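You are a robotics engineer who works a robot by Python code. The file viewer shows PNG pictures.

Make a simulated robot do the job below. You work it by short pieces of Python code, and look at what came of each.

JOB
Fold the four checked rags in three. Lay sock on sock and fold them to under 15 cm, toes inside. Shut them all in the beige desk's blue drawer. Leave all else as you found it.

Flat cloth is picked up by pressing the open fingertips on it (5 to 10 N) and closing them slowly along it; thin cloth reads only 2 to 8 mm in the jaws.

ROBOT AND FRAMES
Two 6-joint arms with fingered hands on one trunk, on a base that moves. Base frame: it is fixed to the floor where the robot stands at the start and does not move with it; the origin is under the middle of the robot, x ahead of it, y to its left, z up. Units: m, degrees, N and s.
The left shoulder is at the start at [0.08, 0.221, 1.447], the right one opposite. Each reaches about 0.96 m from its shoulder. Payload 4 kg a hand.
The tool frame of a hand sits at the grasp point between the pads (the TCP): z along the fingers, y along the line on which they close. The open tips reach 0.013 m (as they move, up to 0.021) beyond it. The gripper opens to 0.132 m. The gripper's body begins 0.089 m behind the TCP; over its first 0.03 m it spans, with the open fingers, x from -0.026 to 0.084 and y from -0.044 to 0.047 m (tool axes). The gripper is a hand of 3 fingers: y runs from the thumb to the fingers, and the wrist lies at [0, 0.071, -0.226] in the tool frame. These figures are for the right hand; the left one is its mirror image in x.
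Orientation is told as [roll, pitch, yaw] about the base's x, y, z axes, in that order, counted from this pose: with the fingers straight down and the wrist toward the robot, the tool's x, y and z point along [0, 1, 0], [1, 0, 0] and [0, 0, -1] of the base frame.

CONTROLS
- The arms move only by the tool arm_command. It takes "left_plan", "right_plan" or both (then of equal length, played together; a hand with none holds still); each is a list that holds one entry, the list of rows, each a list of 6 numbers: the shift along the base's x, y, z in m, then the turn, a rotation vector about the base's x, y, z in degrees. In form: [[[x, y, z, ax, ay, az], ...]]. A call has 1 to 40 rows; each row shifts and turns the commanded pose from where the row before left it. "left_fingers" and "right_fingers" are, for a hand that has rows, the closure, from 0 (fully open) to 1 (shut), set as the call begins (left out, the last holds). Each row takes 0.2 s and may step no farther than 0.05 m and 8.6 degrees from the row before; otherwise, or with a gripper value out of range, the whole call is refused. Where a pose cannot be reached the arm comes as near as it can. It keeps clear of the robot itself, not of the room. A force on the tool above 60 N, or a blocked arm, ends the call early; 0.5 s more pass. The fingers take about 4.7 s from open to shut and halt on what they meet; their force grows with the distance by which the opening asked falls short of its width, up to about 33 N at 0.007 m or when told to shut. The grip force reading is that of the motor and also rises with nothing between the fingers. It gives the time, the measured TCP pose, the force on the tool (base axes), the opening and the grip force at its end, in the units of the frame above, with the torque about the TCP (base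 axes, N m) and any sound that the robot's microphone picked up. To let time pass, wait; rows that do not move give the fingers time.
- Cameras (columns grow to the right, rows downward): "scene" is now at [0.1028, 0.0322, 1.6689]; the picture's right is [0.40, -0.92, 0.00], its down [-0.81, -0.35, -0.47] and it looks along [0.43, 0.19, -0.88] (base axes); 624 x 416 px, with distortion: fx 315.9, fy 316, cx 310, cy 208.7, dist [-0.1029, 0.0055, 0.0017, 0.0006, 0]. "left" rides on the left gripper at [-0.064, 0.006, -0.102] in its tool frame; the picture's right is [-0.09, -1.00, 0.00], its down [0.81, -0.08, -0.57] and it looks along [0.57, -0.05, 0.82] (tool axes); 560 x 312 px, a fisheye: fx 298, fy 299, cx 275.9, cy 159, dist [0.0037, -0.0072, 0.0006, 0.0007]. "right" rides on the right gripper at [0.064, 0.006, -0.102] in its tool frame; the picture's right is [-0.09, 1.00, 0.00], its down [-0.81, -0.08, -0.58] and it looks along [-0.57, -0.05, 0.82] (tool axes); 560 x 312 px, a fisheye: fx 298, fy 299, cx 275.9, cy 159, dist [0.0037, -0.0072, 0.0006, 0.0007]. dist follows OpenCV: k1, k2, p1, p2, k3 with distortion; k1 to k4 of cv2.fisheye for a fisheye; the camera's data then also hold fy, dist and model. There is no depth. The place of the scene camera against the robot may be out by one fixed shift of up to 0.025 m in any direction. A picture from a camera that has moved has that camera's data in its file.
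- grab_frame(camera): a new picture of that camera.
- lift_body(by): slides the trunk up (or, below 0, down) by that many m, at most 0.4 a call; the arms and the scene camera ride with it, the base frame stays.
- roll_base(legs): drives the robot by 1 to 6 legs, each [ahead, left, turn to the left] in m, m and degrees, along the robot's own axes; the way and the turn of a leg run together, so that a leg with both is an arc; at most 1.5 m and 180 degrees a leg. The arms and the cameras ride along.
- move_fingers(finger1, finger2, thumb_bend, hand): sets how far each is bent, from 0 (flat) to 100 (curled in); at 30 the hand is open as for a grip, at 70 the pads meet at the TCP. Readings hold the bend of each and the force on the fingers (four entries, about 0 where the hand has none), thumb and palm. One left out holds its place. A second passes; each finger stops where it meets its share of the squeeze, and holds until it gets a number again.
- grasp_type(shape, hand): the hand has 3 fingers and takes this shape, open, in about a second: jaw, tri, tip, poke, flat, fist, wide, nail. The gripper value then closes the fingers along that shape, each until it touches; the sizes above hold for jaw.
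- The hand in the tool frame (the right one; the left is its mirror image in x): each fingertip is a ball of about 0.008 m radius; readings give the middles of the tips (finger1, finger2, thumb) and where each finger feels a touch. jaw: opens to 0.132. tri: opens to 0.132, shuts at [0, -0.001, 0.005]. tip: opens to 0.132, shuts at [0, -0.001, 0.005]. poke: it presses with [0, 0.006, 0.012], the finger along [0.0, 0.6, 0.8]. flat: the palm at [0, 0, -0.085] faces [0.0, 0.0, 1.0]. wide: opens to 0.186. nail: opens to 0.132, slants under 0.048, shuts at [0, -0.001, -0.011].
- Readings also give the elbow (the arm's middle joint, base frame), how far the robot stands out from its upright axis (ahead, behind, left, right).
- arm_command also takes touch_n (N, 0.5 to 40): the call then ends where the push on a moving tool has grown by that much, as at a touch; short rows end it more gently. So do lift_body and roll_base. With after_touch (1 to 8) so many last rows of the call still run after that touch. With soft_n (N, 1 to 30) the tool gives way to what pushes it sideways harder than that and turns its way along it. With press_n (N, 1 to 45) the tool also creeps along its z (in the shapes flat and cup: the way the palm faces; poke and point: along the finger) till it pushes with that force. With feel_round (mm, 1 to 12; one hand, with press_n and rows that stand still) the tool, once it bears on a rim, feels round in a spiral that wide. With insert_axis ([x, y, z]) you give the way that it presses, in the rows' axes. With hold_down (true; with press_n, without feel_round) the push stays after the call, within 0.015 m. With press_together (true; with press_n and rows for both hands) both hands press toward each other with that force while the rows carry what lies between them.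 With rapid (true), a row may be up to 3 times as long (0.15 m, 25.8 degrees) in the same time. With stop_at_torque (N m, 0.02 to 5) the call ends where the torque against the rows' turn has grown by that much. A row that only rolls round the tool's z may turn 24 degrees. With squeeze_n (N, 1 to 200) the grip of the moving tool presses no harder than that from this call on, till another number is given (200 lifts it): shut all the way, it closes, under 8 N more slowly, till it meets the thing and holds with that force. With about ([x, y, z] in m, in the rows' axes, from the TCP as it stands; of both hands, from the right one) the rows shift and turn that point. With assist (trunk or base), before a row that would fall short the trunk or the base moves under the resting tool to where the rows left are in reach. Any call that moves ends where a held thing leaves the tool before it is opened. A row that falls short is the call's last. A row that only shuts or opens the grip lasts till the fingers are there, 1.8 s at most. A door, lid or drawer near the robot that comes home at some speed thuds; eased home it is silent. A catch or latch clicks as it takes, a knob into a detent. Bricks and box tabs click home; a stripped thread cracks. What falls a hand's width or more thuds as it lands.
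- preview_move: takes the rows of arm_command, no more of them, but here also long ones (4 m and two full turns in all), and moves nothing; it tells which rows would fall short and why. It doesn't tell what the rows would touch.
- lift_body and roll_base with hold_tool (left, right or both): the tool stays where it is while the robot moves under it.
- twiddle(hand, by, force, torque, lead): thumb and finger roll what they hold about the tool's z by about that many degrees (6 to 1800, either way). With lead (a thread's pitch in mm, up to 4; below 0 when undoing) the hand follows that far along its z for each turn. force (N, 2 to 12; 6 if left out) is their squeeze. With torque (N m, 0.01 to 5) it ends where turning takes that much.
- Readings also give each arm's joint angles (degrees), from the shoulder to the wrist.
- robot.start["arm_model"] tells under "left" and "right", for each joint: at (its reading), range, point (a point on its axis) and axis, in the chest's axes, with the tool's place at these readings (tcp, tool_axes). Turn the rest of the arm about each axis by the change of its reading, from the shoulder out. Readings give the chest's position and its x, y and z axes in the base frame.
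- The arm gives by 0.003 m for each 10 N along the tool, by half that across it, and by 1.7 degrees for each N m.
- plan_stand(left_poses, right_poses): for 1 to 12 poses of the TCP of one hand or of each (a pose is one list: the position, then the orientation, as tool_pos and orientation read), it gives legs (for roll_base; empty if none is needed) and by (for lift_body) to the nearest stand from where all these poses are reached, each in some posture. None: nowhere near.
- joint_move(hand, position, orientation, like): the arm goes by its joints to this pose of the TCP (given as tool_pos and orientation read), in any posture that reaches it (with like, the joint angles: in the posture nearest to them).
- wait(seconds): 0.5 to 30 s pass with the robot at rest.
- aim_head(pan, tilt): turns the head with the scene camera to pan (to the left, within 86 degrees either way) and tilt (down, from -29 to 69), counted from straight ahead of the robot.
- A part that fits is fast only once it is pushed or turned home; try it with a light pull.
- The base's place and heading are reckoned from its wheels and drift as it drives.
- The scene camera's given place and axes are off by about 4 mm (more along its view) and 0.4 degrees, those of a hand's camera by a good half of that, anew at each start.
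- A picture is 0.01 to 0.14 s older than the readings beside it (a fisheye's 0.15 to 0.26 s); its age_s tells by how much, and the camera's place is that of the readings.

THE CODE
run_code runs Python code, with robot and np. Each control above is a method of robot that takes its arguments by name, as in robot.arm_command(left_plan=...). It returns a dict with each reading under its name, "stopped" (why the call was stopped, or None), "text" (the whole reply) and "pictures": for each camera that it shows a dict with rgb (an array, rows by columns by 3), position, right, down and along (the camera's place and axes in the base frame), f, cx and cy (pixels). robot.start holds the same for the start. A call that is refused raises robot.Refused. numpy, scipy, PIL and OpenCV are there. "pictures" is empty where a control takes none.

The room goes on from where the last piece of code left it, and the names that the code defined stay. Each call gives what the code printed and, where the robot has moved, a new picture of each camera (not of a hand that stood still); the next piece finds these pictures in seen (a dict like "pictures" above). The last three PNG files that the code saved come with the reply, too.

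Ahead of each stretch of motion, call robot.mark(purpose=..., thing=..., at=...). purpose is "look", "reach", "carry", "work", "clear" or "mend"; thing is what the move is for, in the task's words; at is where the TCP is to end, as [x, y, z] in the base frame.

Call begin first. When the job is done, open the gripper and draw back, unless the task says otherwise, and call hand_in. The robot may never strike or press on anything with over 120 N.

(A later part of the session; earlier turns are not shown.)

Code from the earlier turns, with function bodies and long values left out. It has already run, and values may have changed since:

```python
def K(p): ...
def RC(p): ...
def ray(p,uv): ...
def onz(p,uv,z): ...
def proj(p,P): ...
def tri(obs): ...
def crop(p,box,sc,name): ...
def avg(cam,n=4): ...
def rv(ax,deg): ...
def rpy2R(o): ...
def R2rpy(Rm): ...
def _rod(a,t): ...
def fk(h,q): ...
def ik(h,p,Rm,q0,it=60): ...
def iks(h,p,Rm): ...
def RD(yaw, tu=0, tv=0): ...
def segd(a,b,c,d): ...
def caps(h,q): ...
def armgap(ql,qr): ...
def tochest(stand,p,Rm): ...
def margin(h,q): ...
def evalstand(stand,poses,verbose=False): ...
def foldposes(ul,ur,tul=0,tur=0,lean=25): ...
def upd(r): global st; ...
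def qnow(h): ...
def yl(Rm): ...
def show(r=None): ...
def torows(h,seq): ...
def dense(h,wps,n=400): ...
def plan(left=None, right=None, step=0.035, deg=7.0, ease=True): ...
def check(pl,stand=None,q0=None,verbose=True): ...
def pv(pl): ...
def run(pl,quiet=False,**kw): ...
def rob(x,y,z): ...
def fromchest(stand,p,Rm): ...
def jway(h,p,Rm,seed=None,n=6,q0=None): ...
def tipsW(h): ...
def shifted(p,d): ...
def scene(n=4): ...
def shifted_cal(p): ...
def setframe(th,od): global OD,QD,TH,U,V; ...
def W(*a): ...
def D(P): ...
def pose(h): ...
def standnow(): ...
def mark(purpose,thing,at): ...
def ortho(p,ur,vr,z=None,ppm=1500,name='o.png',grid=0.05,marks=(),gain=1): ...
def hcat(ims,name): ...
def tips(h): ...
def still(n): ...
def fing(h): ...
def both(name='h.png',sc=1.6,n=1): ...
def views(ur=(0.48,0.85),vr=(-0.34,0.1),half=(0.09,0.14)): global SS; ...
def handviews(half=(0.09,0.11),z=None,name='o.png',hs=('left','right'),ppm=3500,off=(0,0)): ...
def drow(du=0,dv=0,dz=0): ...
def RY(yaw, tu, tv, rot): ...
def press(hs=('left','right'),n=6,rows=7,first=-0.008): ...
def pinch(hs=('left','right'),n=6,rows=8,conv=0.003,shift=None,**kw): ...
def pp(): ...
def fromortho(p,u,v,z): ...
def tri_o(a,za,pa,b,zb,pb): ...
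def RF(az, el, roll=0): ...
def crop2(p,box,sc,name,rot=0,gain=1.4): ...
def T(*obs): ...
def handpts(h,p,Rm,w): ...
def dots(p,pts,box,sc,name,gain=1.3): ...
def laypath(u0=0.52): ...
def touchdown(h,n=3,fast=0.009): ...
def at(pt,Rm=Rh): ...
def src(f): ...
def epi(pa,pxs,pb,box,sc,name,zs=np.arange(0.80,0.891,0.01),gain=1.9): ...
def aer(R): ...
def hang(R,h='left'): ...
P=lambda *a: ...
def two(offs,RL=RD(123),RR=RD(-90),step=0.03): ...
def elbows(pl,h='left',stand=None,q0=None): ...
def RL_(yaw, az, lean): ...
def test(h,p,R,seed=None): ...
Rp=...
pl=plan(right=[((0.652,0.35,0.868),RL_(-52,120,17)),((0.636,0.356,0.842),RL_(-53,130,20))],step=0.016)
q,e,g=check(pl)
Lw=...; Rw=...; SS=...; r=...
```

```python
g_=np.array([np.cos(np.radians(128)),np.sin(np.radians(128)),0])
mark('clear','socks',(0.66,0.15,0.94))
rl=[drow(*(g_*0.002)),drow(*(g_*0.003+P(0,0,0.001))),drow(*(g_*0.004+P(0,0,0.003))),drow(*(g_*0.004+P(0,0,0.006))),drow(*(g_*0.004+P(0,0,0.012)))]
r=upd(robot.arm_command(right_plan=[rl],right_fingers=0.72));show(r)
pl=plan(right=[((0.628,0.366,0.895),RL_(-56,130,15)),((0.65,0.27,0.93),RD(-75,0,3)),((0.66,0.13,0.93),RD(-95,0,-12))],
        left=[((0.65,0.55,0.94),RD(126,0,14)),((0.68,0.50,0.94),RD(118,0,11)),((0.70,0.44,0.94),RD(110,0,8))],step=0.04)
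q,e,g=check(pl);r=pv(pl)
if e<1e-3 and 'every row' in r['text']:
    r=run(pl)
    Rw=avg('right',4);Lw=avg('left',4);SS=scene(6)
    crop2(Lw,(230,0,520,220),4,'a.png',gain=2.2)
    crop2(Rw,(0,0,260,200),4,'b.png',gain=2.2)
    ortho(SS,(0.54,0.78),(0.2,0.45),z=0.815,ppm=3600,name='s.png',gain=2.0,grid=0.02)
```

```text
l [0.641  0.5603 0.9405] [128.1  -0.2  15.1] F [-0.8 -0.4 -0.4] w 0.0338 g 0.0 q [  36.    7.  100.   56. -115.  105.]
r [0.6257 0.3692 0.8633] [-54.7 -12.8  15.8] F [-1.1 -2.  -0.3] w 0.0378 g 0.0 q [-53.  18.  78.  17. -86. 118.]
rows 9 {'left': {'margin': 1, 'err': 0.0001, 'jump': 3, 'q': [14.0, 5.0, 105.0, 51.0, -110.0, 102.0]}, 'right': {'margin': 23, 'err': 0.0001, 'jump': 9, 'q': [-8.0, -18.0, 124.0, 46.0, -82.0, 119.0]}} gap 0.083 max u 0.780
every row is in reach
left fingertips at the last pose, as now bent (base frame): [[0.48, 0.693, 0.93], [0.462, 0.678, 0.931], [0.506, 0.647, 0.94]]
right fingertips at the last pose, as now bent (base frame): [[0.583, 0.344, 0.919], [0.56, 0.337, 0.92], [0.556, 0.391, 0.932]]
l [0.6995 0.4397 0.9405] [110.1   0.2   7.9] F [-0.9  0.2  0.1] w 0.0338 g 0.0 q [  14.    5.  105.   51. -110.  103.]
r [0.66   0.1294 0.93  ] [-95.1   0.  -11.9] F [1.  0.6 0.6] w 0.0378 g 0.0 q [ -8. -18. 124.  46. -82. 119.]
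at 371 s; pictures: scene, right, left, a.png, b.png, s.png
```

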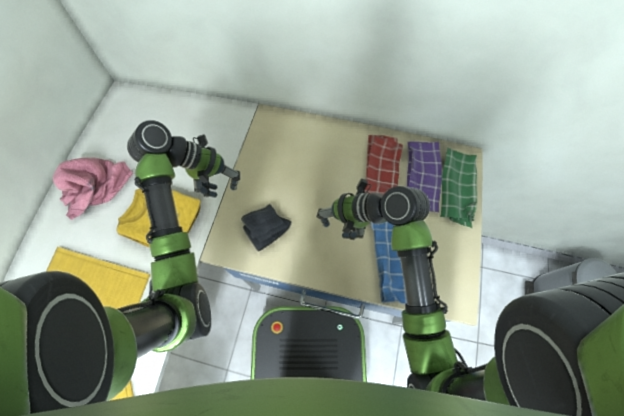

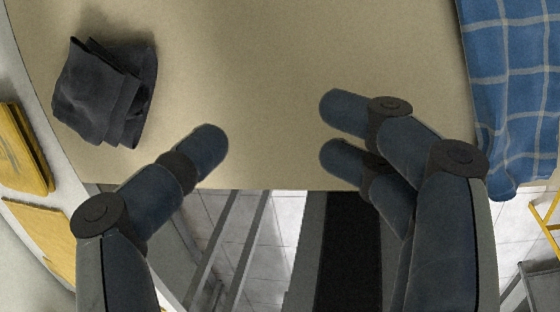

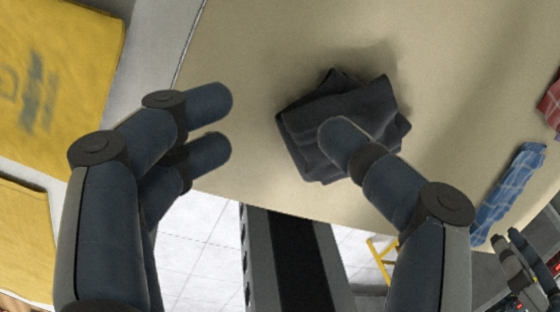

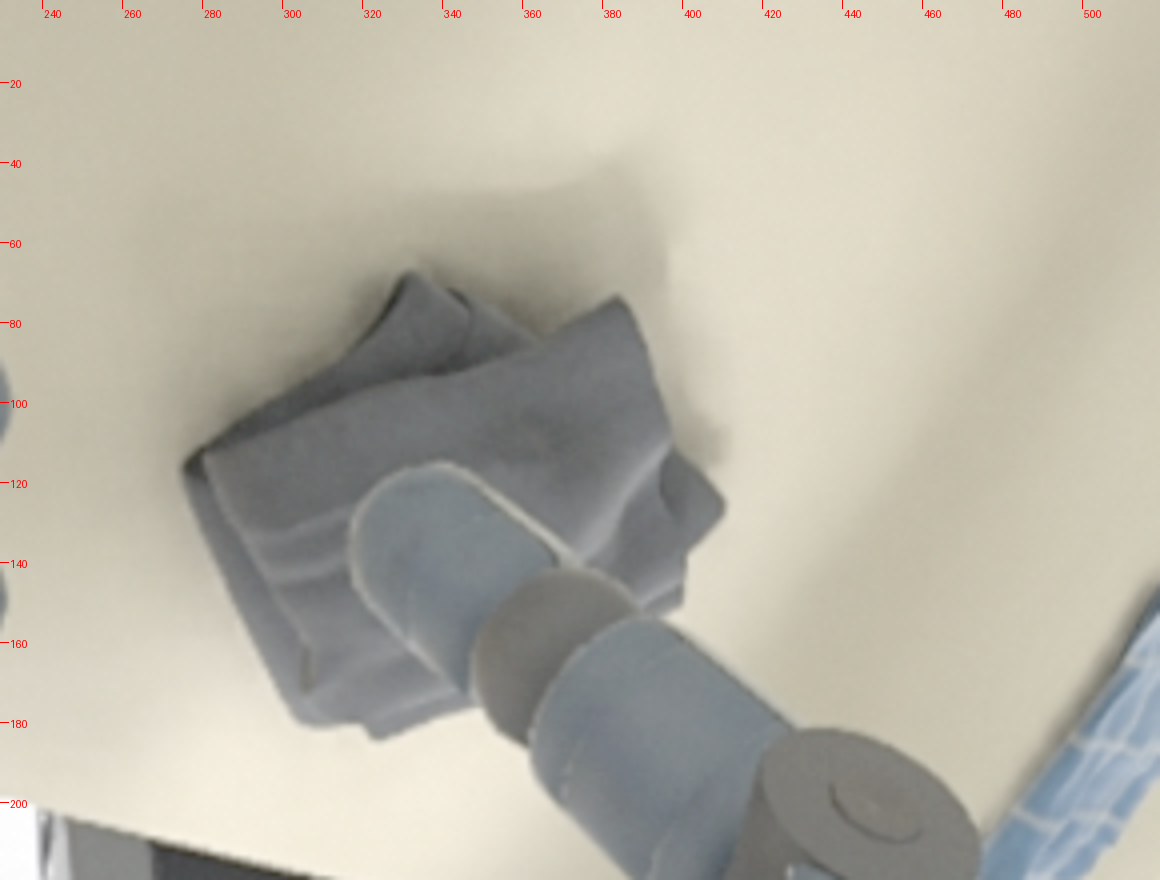

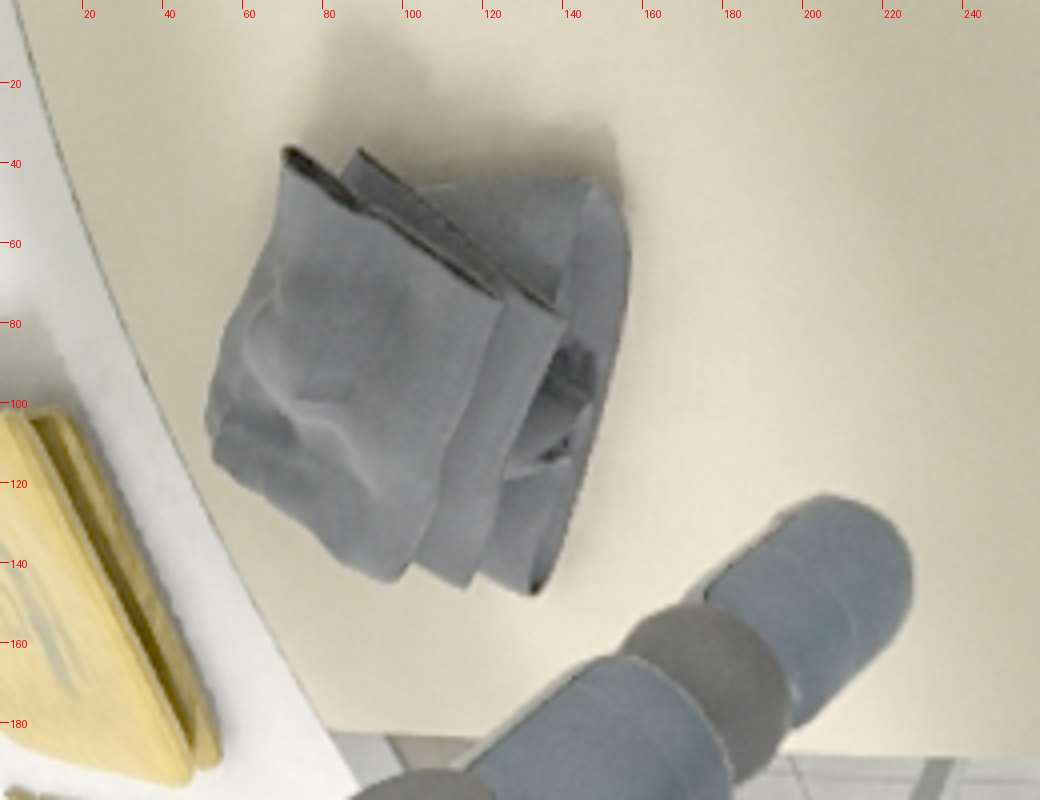

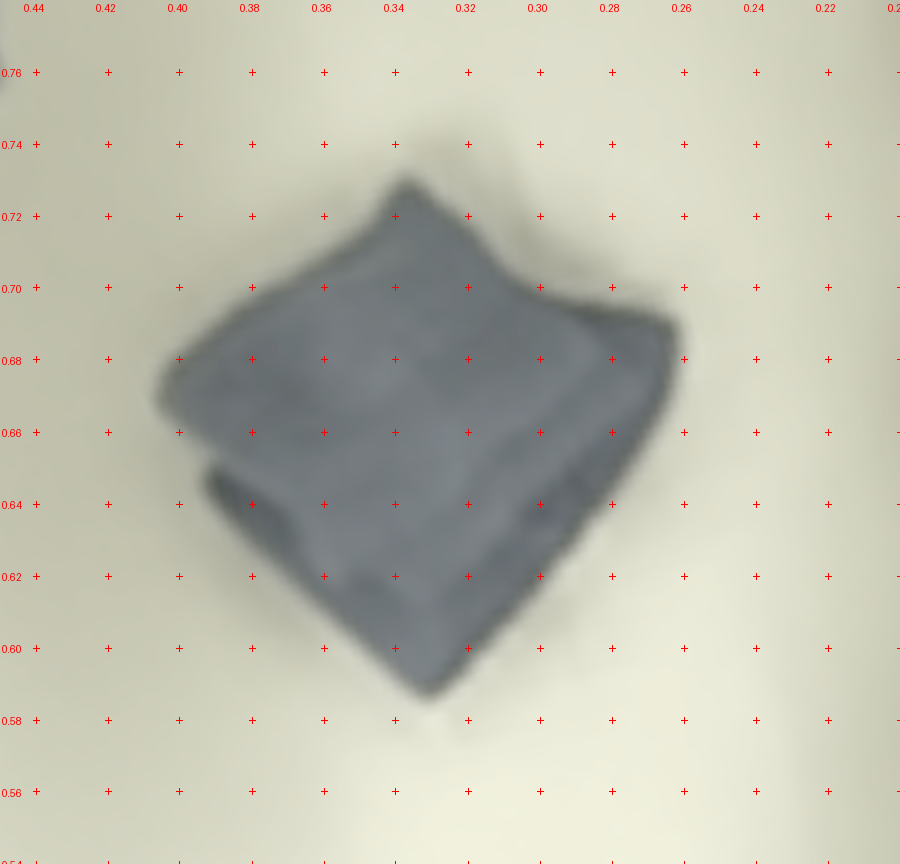

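```python
pts=dict(stub_in=T((Lw,(276,116)),(SS,(243.5,224)))[0])
def px(p,u,v,z): return tuple(proj(p,W(u,v,z))[0])
C={}
C['near']=T((Rw,(133,148)),(SS,px(SS,0.587,0.331,0.815)))
C['heel']=T((Rw,(149,45)),(SS,px(SS,0.691,0.262,0.815)))
C['cuff']=T((Rw,(71,36)),(Lw,(384,73)))
C['ridge']=T((Lw,(281,113)),(SS,px(SS,0.67,0.405,0.815)))
C['fold_in']=T((Lw,(332,67)),(SS,px(SS,0.705,0.36,0.815)))
C['stub_in']=T((Lw,(276,116)),(SS,px(SS,0.648,0.393,0.815)))
for k,v in C.items(): print(k,v)
X=np.array([v[0][:2] for v in C.values()]);print('largest span',np.linalg.norm(X[:,None]-X[None],axis=2).max())
mark('reach','blue drawer (handle)',(0.49,0.092,0.70))
r=upd(robot.roll_base(legs=[[-0.07,0,-12.4],[-0.046,-0.238,0]]));show(r);print(standnow())
S30=scene(6);ortho(S30,(0.42,1.1),(-0.32,0.52),z=0.803,ppm=1700,name='a.png',gain=1.3)
```

```text
near (array([0.5882, 0.3323, 0.8137]), [0.0012, 0.0012])
heel (array([0.6924, 0.2627, 0.8123]), [0.0004, 0.0004])
cuff (array([0.7285, 0.3387, 0.8288]), [0.0005, 0.0005])
ridge (array([0.6634, 0.4012, 0.8315]), [0.0017, 0.0017])
fold_in (array([0.7091, 0.3661, 0.798 ]), [0.0028, 0.0028])
stub_in (array([0.6487, 0.3958, 0.8096]), [0.0015, 0.0015])
largest span 0.1415035335247852
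l [0.6432 0.0986 0.9403] [98.1  1.9  7.7] F [-0.5  0.2 -0.4] w 0.0338 g 0.1 q [  14.    5.  105.   51. -110.  103.]
r [ 0.5395 -0.1965  0.93  ] [-106.9   -2.5  -11.7] F [ 0.3 -0.1  0.5] w 0.0378 g 0.0 q [ -8. -18. 124.  46. -82. 119.]
(0.17250985755078216, -0.1245284948336462, 0.31629047077233197, 1.4472)
at 375 s; pictures: scene, right, left, a.png
```

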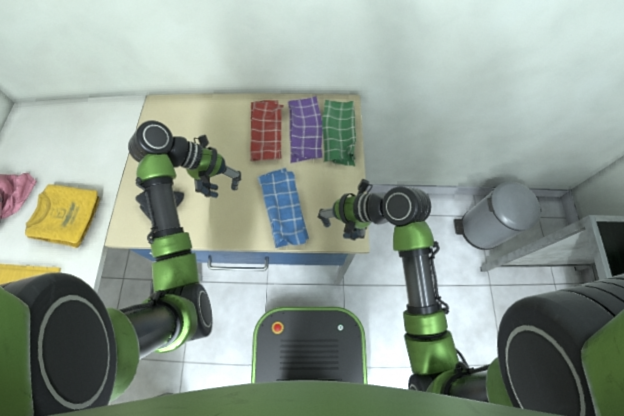

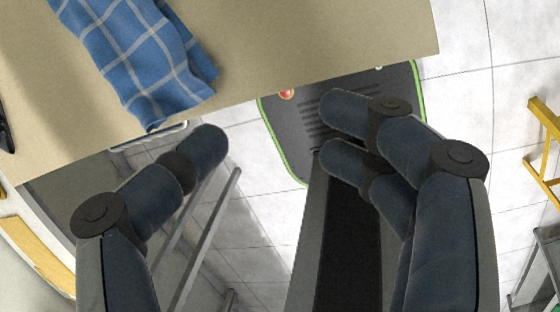

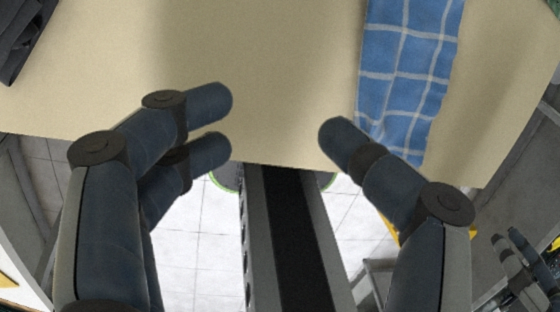

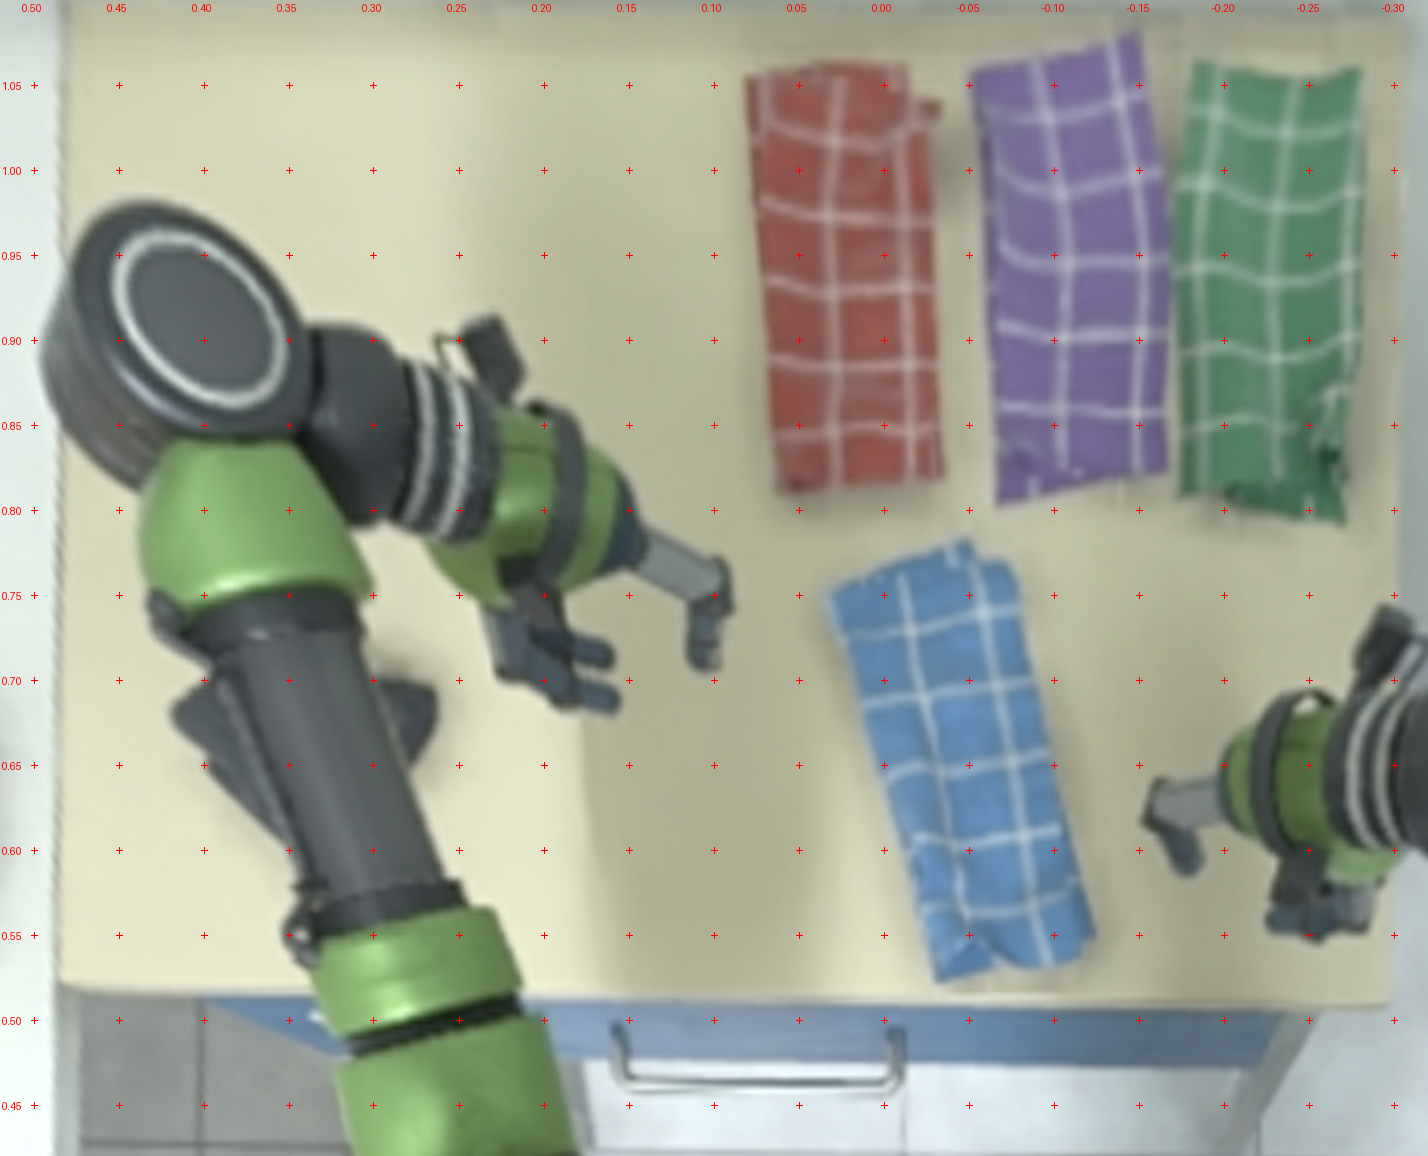

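```python
Rh=RD(0,-48,0);bar=P(0.482,0.092,0.7065);pgh=bar+0.012*Rh[:,2]
way=[((0.56,0.095,0.91),RD(80,-8,4)),((0.475,0.092,0.84),RD(40,-26,2)),(pgh-0.075*Rh[:,2],Rh)]
pl=plan(left=way,step=0.04,deg=8);q,e,g=check(pl)
for x in elbows(pl)[::2]: print(x)
full=plan(left=way+[(pgh,Rh),(pgh+P(-0.33,0,0),Rh)],step=0.049,deg=8.4);q,e,g=check(full);r=pv(full)
for x in elbows(full)[-8:]: print(x)
```

```text
rows 15 {'left': {'margin': 2, 'err': 0.0001, 'jump': 11, 'q': [-4.0, -42.0, 104.0, -1.0, -55.0, 4.0]}} gap 0.203 max u 0.713
([15.0, 2.0, 108.0], [0.127, 0.233, -0.373])
([16.0, -10.0, 117.0], [0.049, 0.212, -0.375])
([15.0, -18.0, 120.0], [0.001, 0.199, -0.368])
([15.0, -26.0, 121.0], [-0.045, 0.187, -0.354])
([15.0, -32.0, 120.0], [-0.082, 0.178, -0.338])
([9.0, -38.0, 117.0], [-0.117, 0.187, -0.32])
([3.0, -41.0, 111.0], [-0.139, 0.21, -0.308])
([-4.0, -42.0, 104.0], [-0.143, 0.235, -0.305])
rows 23 {'left': {'margin': 2, 'err': 0.0002, 'jump': 38, 'q': [1.0, -61.0, 84.0, 1.0, -15.0, -2.0]}} gap 0.202 max u 0.713
left hand would fall short: row 8, 9 (row 8: the arm would meet the robot's body; short by 0.02 m and 8.0 degrees; another posture of the arm reaches the last pose; with assist the robot looks for a place from which the rows are in reach)
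left fingertips at the last pose, as now bent (base frame): [[0.138, 0.143, 0.714], [0.129, 0.165, 0.714], [0.099, 0.141, 0.676]]
([-3.0, -33.0, 91.0], [-0.091, 0.228, -0.336])
([-4.0, -38.0, 93.0], [-0.123, 0.235, -0.318])
([-28.0, -44.0, 94.0], [-0.125, 0.328, -0.298])
([5.0, -49.0, 93.0], [-0.176, 0.197, -0.277])
([2.0, -53.0, 92.0], [-0.197, 0.21, -0.257])
([1.0, -57.0, 90.0], [-0.214, 0.213, -0.238])
([1.0, -60.0, 86.0], [-0.226, 0.215, -0.222])
([1.0, -61.0, 84.0], [-0.23, 0.216, -0.216])
at 375 s; pictures: scene
```

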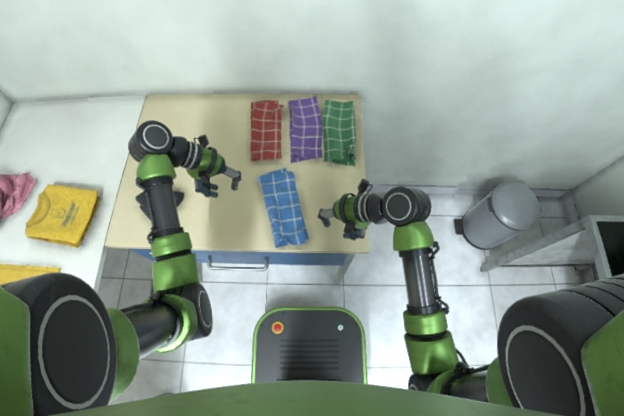

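```python
Rh=RD(0.3,-48,0);bar=P(0.482,0.0975,0.7065);pgh=bar+0.012*Rh[:,2]
way=[((0.56,0.055,0.91),RD(80,-8,2)),((0.475,0.055,0.84),RD(40,-26,0)),(pgh-0.075*Rh[:,2],Rh)]
pl=plan(left=way,step=0.04,deg=8);q,e,g=check(pl)
full=plan(left=way+[(pgh,Rh),(pgh+P(-0.30,0,0),Rh)],step=0.049,deg=8.4);q,e,g=check(full);r=pv(full)
for x in elbows(full)[-7:]: print(x)
if 'every row' in r['text']:
    mark('reach','blue drawer (handle)',pgh)
    r=run(pl,left_fingers=0.70)
    Lw=avg('left',4);SS=scene(4);Rw=avg('right',3)
    dots(Lw,[(0.482,v,0.7065) for v in (0.02,0.06,0.0975,0.13,0.17)]+[(0.53,0.0975,0.7065),(0.522,0.0975,0.80),(0.53,0.0975,0.77)],(0,0,560,312),2.6,'a.png')
    dots(SS,[(0.482,v,0.7065) for v in (0.02,0.06,0.0975,0.13,0.17)],(170,220,310,320),8,'b.png')
```

```text
rows 15 {'left': {'margin': 5, 'err': 0.0002, 'jump': 9, 'q': [1.0, -42.0, 104.0, 1.0, -55.0, -2.0]}} gap 0.164 max u 0.714
rows 22 {'left': {'margin': 5, 'err': 0.0002, 'jump': 14, 'q': [-1.0, -59.0, 87.0, 0.0, -19.0, 0.0]}} gap 0.164 max u 0.713
left hand would fall short: row 18 (row 18: the arm would meet the robot's body; short by 0.018 m and 0.0 degrees; another posture of the arm reaches the last pose; with assist the robot looks for a place from which the rows are in reach)
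left fingertips at the last pose, as now bent (base frame): [[0.164, 0.159, 0.714], [0.156, 0.182, 0.714], [0.126, 0.157, 0.676]]
([1.0, -34.0, 92.0], [-0.101, 0.217, -0.331])
([2.0, -40.0, 93.0], [-0.133, 0.213, -0.311])
([-11.0, -45.0, 94.0], [-0.157, 0.264, -0.291])
([-2.0, -50.0, 93.0], [-0.185, 0.23, -0.27])
([-1.0, -54.0, 91.0], [-0.204, 0.226, -0.25])
([-1.0, -58.0, 89.0], [-0.219, 0.225, -0.232])
([-1.0, -59.0, 87.0], [-0.225, 0.225, -0.224])
at 375 s; pictures: scene
```

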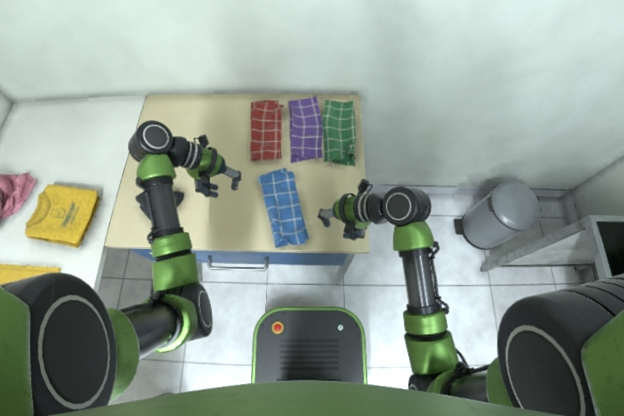

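```python
print(D(np.zeros(3)))
r=upd(robot.roll_base(legs=[[-0.205,0,0]]));show(r);print(standnow())
Rh=RD(0.3,-48,0);bar=P(0.482,0.096,0.7065);pgh=bar+0.012*Rh[:,2]
way=[((0.435,0.08,0.87),RD(62,-20,2)),((0.425,0.085,0.80),RD(28,-36,0)),(pgh-0.075*Rh[:,2],Rh)]
pl=plan(left=way,step=0.04,deg=8);q,e,g=check(pl)
full=plan(left=way+[(pgh,Rh),(pgh+P(-0.27,0,0),Rh)],step=0.049,deg=8.4);q,e,g=check(full);r=pv(full)
for x in elbows(full)[::2]: print(x)
```

```text
[ 0.0013 -0.0033  0.    ]
l [0.4358 0.0969 0.9402] [98.   1.9  7.7] F [-0.7  0.1  0. ] w 0.0338 g 0.0 q [  14.    5.  105.   51. -110.  103.]
r [ 0.3322 -0.1983  0.9297] [-106.9   -2.5  -11.7] F [0.8 0.4 0.4] w 0.0378 g 0.0 q [ -8. -18. 124.  46. -82. 119.]
(-0.03486674452890005, -0.12638992167484786, 0.29608256946083034, 1.4471)
rows 15 {'left': {'margin': 5, 'err': 0.0, 'jump': 9, 'q': [0.0, -13.0, 89.0, 0.0, -68.0, -0.0]}} gap 0.189 max u 0.521
rows 22 {'left': {'margin': 5, 'err': 0.0, 'jump': 11, 'q': [2.0, -38.0, 93.0, 1.0, -47.0, -2.0]}} gap 0.189 max u 0.521
every row is in reach
left fingertips at the last pose, as now bent (base frame): [[0.193, 0.169, 0.714], [0.184, 0.192, 0.714], [0.154, 0.167, 0.676]]
([14.0, 4.0, 105.0], [0.14, 0.235, -0.371])
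([11.0, 0.0, 105.0], [0.118, 0.228, -0.374])
([9.0, -3.0, 105.0], [0.095, 0.223, -0.376])
([7.0, -6.0, 103.0], [0.075, 0.22, -0.377])
([5.0, -10.0, 101.0], [0.054, 0.218, -0.376])
([4.0, -12.0, 98.0], [0.037, 0.218, -0.374])
([1.0, -13.0, 93.0], [0.03, 0.219, -0.373])
([0.0, -8.0, 79.0], [0.064, 0.22, -0.376])
([0.0, -10.0, 77.0], [0.051, 0.22, -0.376])
([0.0, -23.0, 87.0], [-0.034, 0.219, -0.359])
([1.0, -35.0, 92.0], [-0.107, 0.216, -0.328])
at 377 s; pictures: scene, right, left
```

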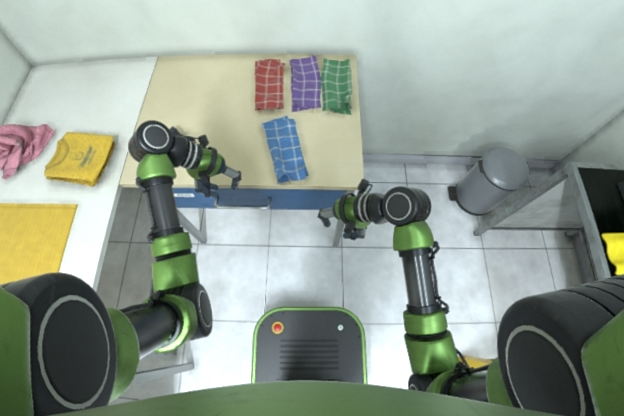

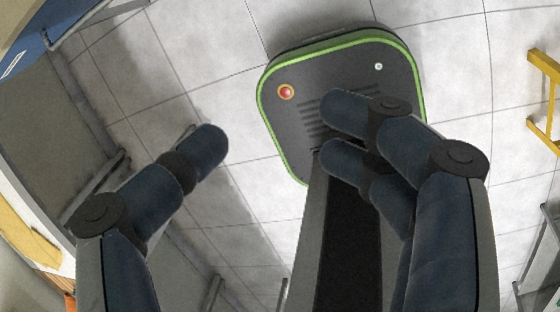

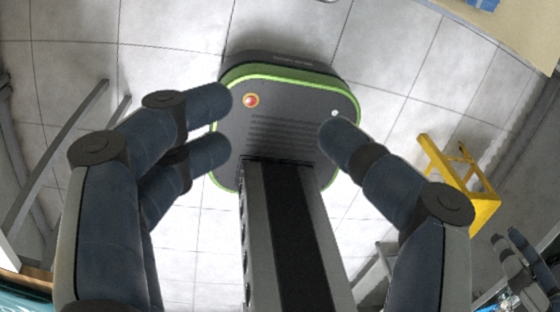

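```python
mark('reach','blue drawer (handle)',pgh)
r=run(pl,left_fingers=0.70)
Lw=avg('left',4);SS=scene(4);Rw=avg('right',3)
dots(Lw,[(0.482,v,0.7065) for v in (0.02,0.06,0.096,0.13,0.17)]+[(0.53,0.096,0.7065),(0.522,0.096,0.80),(0.53,0.096,0.77)],(0,0,560,312),2.6,'a.png')
dots(SS,[(0.482,v,0.7065) for v in (0.02,0.06,0.096,0.13,0.17)],(170,170,310,250),9,'b.png')
dots(Rw,[(0.482,v,0.7065) for v in (0.02,0.06,0.096,0.13,0.17)],(0,0,200,150),6,'c.png')
```

```text
l [0.4343 0.0955 0.7493] [  0.  -47.9   0.3] F [0.2 0.  1.9] w 0.0376 g 0.1 q [  0. -13.  89.   0. -68.  -0.]
r [ 0.3312 -0.1984  0.9301] [-106.9   -2.5  -11.7] F [1.  0.1 0.4] w 0.0378 g 0.1 q [ -8. -18. 124.  46. -82. 119.]
at 381 s; pictures: scene, left, a.png, b.png, c.png
```

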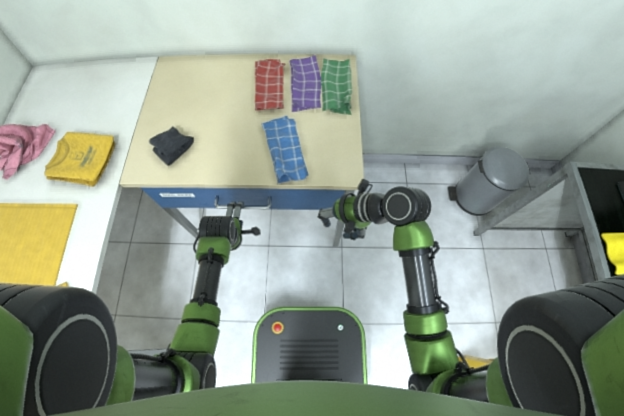

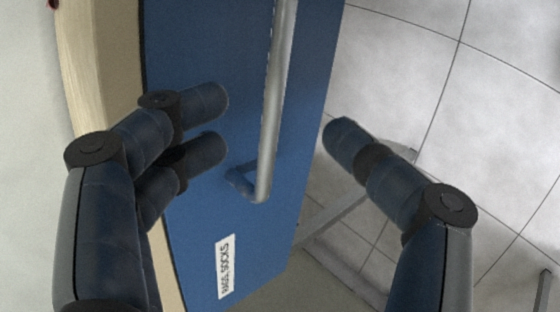

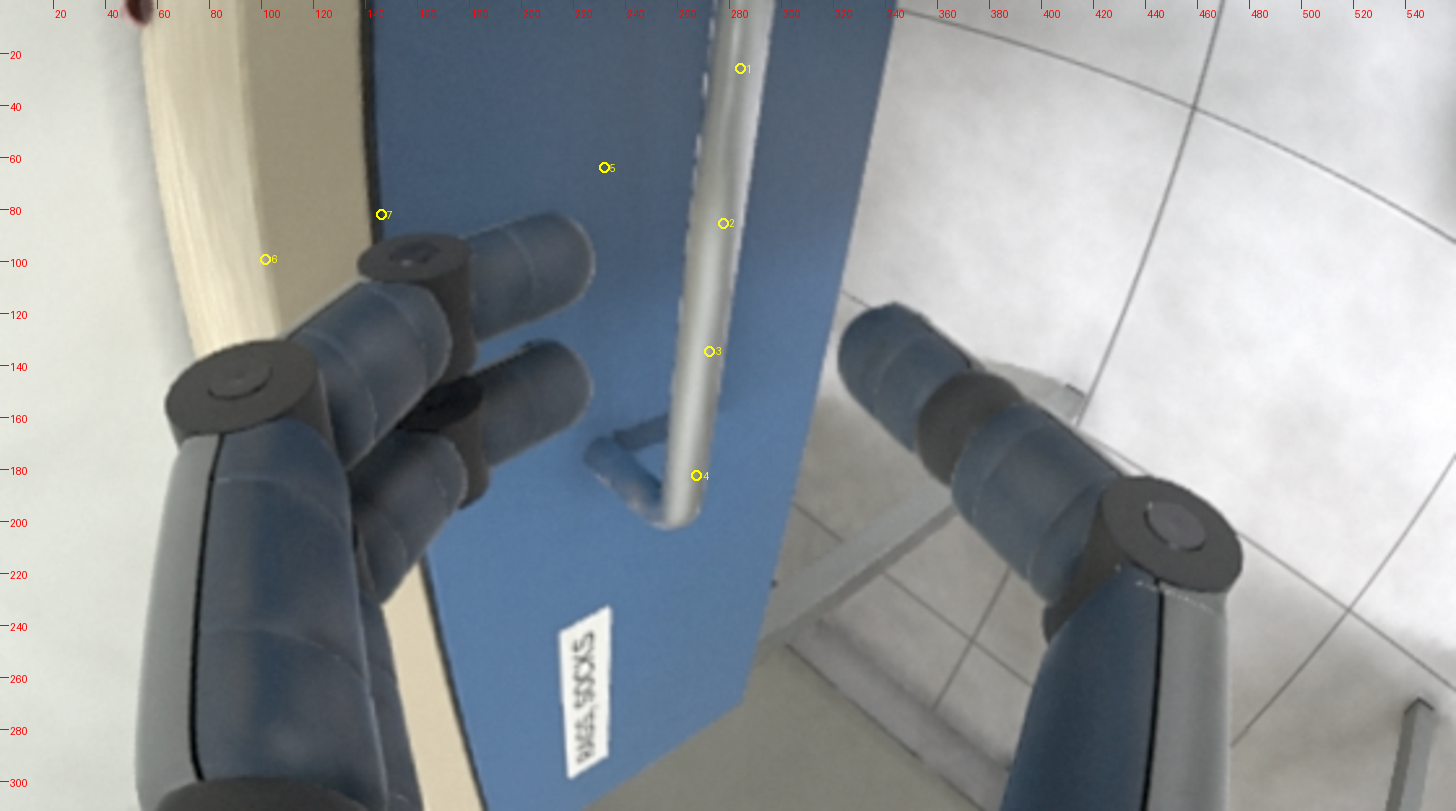

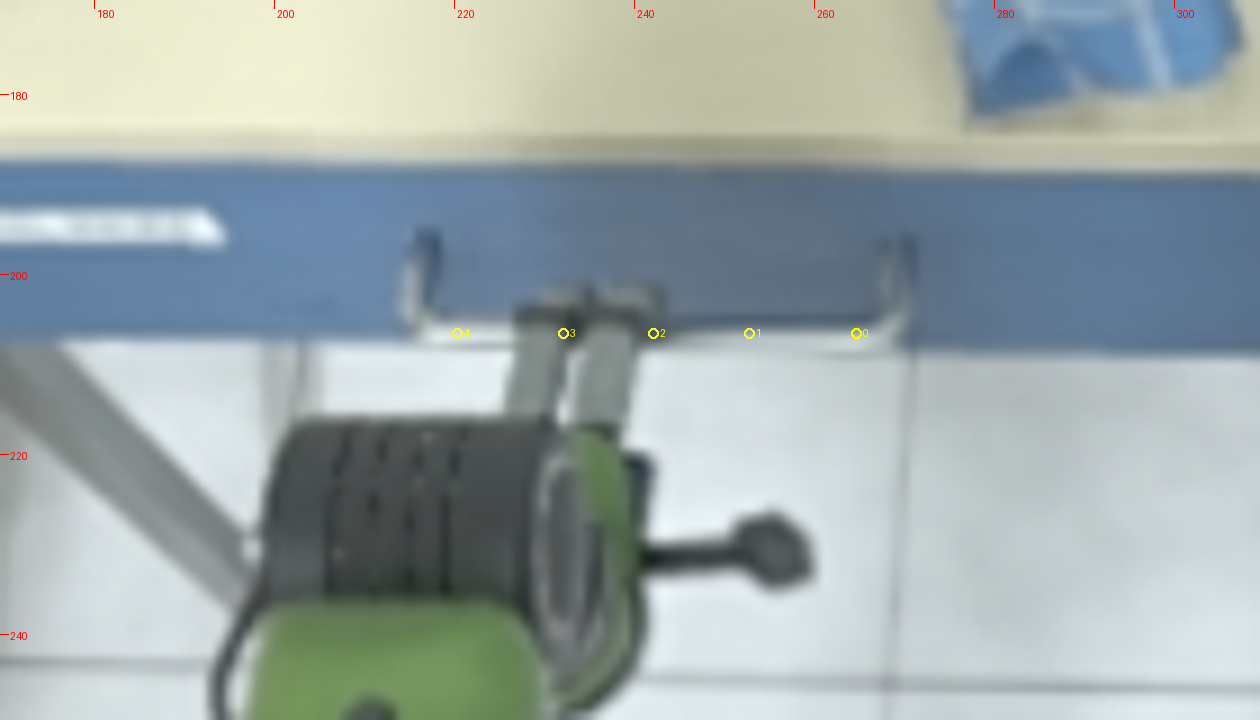

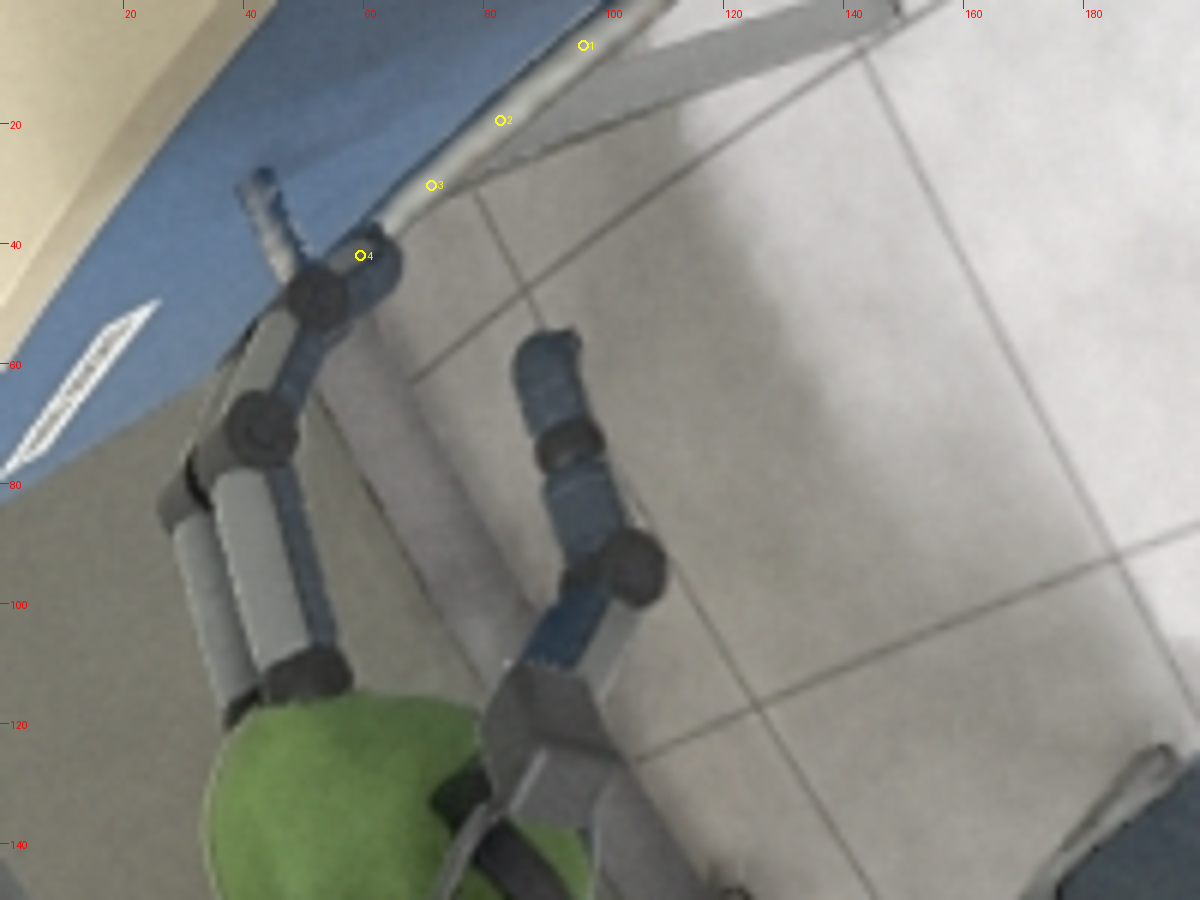

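```python
print(T((Lw,(231,175)),(Rw,(42,29)),(SS,(217,195))))
pgh=P(0.483,0.096,0.7075)+0.010*Rh[:,2]
r=run(plan(left=[(pgh-0.025*Rh[:,2],Rh)],step=0.025),left_fingers=0.79,quiet=True)
r=run(plan(left=[(pgh,Rh)],step=0.008,ease=False),touch_n=5);print(r['stopped'])
r=upd(robot.arm_command(left_plan=still(6),left_fingers=1,squeeze_n=25));show(r)
Lw=avg('left',2);crop2(Lw,(100,0,460,260),3,'a.png',gain=1.6)
```

```text
(array([0.5208, 0.1853, 0.7134]), [0.0017, 0.0017, 0.0012])
l [0.4905 0.0956 0.7009] [  0.3 -48.2   0. ] F [0.  0.  1.7] w 0.0267 g 0.1 q [  0.  -2.  69.   0. -59.  -0.]
r [ 0.3312 -0.1985  0.9301] [-106.9   -2.5  -11.7] F [1.1 0.3 0.4] w 0.0378 g 0.0 q [ -8. -18. 124.  46. -82. 119.]
None
l [0.4911 0.0958 0.7007] [  0.3 -48.4   0. ] F [0.1 0.3 0.8] w 0.0 g 3.1 q [  0.  -2.  69.   0. -59.  -0.]
r [ 0.3312 -0.1985  0.93  ] [-106.9   -2.5  -11.7] F [0.9 0.2 0.4] w 0.0378 g 0.0 q [ -8. -18. 124.  46. -82. 119.]
at 386 s; pictures: scene, left, a.png
```

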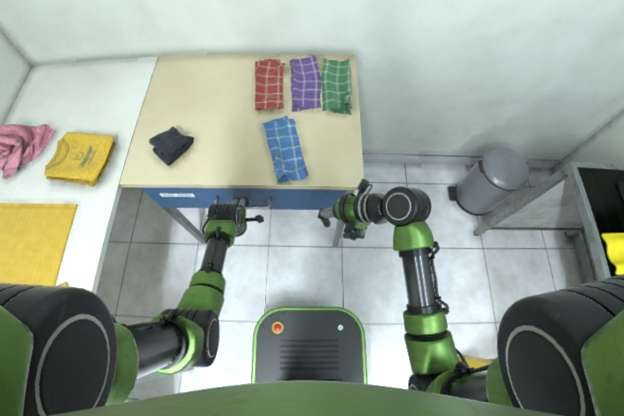

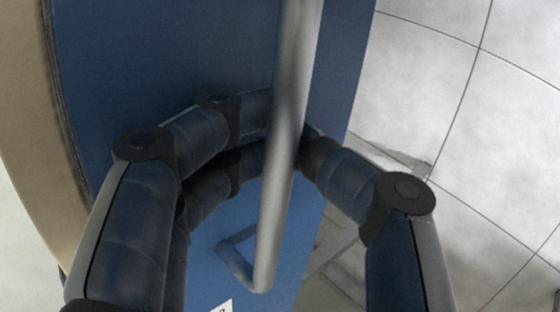

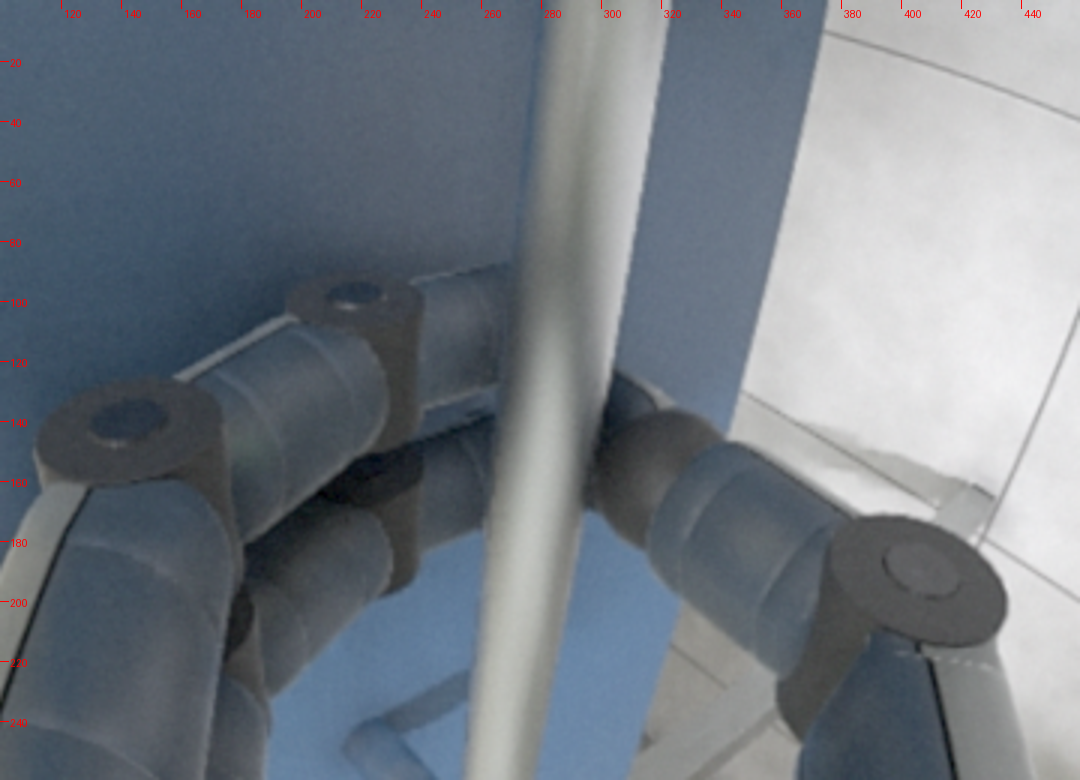

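```python
mark('work','blue drawer (pull open)',pgh+P(-0.27,0,0))
rows=[drow(du=-d) for d in [0.004,0.006,0.008,0.012]+[0.016]*7+[0.012,0.006]]
r=upd(robot.arm_command(left_plan=[rows]));show(r);print(r['stopped']);print(r['text'][-400:] if 'sound' in r['text'] else '')
SS=scene(5);crop2(SS,(100,150,380,300),5,'a.png',gain=1.3)
```

```text
l [0.3386 0.0976 0.6996] [  0.4 -48.5   0.1] F [15.5  5.6 -0.8] w 0.0 g 24.7 q [  1. -24.  87.   0. -55.  -1.]
r [ 0.3321 -0.1976  0.9298] [-106.9   -2.4  -11.6] F [ 0.6 -0.1  0.3] w 0.0378 g 0.1 q [ -8. -18. 124.  46. -82. 119.]
None
at 389 s; pictures: scene, left, a.png
```

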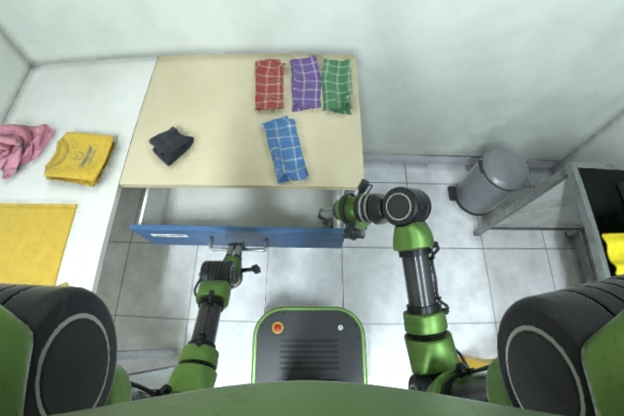

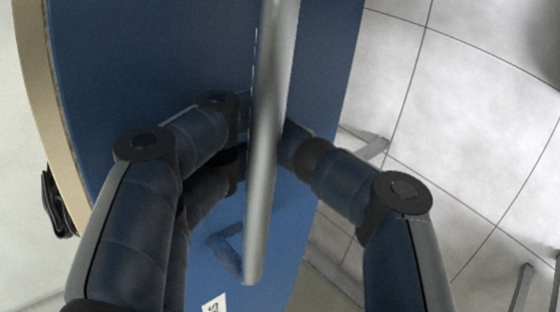

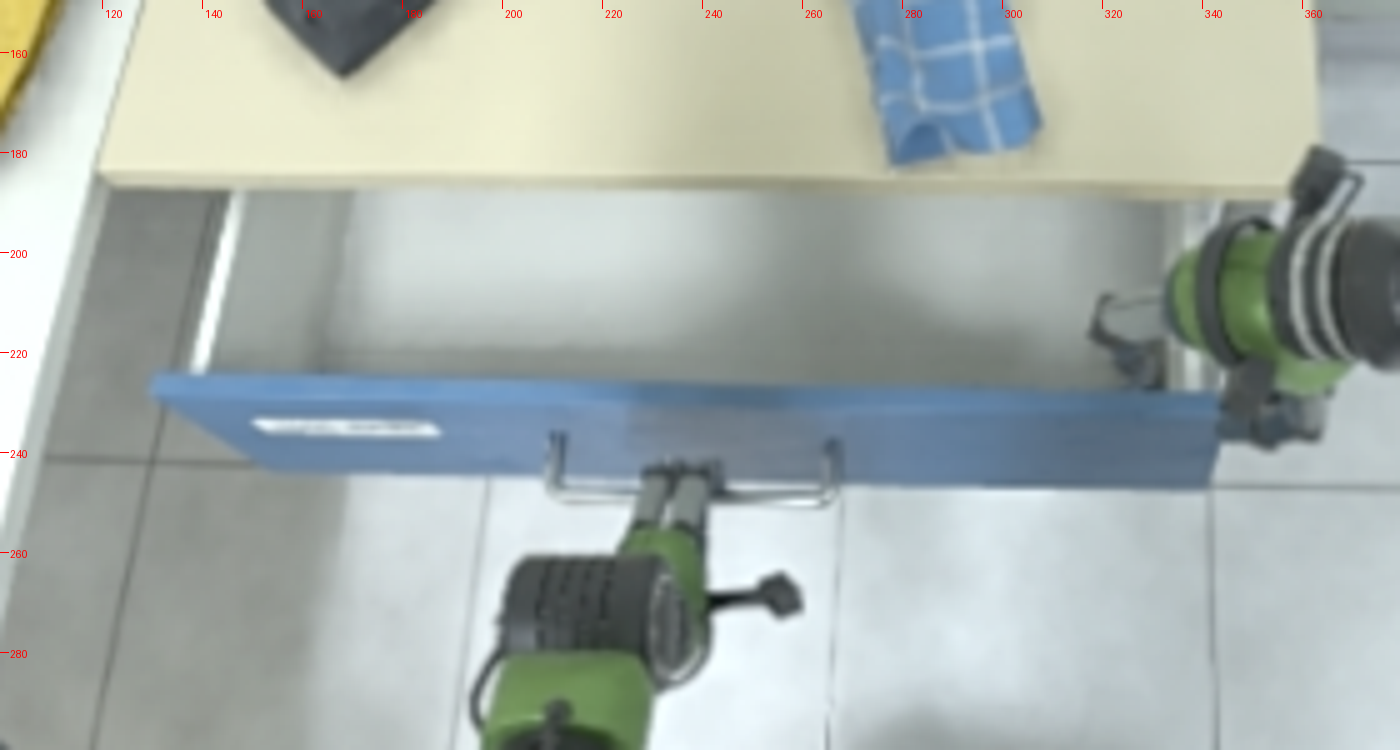

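```python
pl={'left':[(pose('left')[0]+P(-d,0,0),Rh) for d in (0.04,0.08,0.125)]}
r0=robot.preview_move(left_plan=[[drow(du=-0.042)]*3]);print(r0['text'][:200])
r=upd(robot.arm_command(left_plan=[[drow(du=-0.025)]*5],touch_n=16));show(r);print(r['stopped'])
SS=scene(5);crop2(SS,(90,150,390,320),5,'a.png',gain=1.3)
```

```text
every row is in reach
left fingertips at the last pose, as now bent (base frame): [[0.164, 0.158, 0.701], [0.155, 0.181, 0.701], [0.154, 0.167, 0.698]]
l [0.2141 0.0973 0.6988] [  0.4 -48.5   0.2] F [15.2  8.4 -2. ] w 0.0 g 25.0 q [  3. -39.  93.   1. -46.  -3.]
r [ 0.3318 -0.1972  0.9299] [-106.9   -2.4  -11.6] F [0.4 0.  0.2] w 0.0378 g 0.1 q [ -8. -18. 124.  46. -82. 119.]
None
at 394 s; pictures: scene, left, a.png
```

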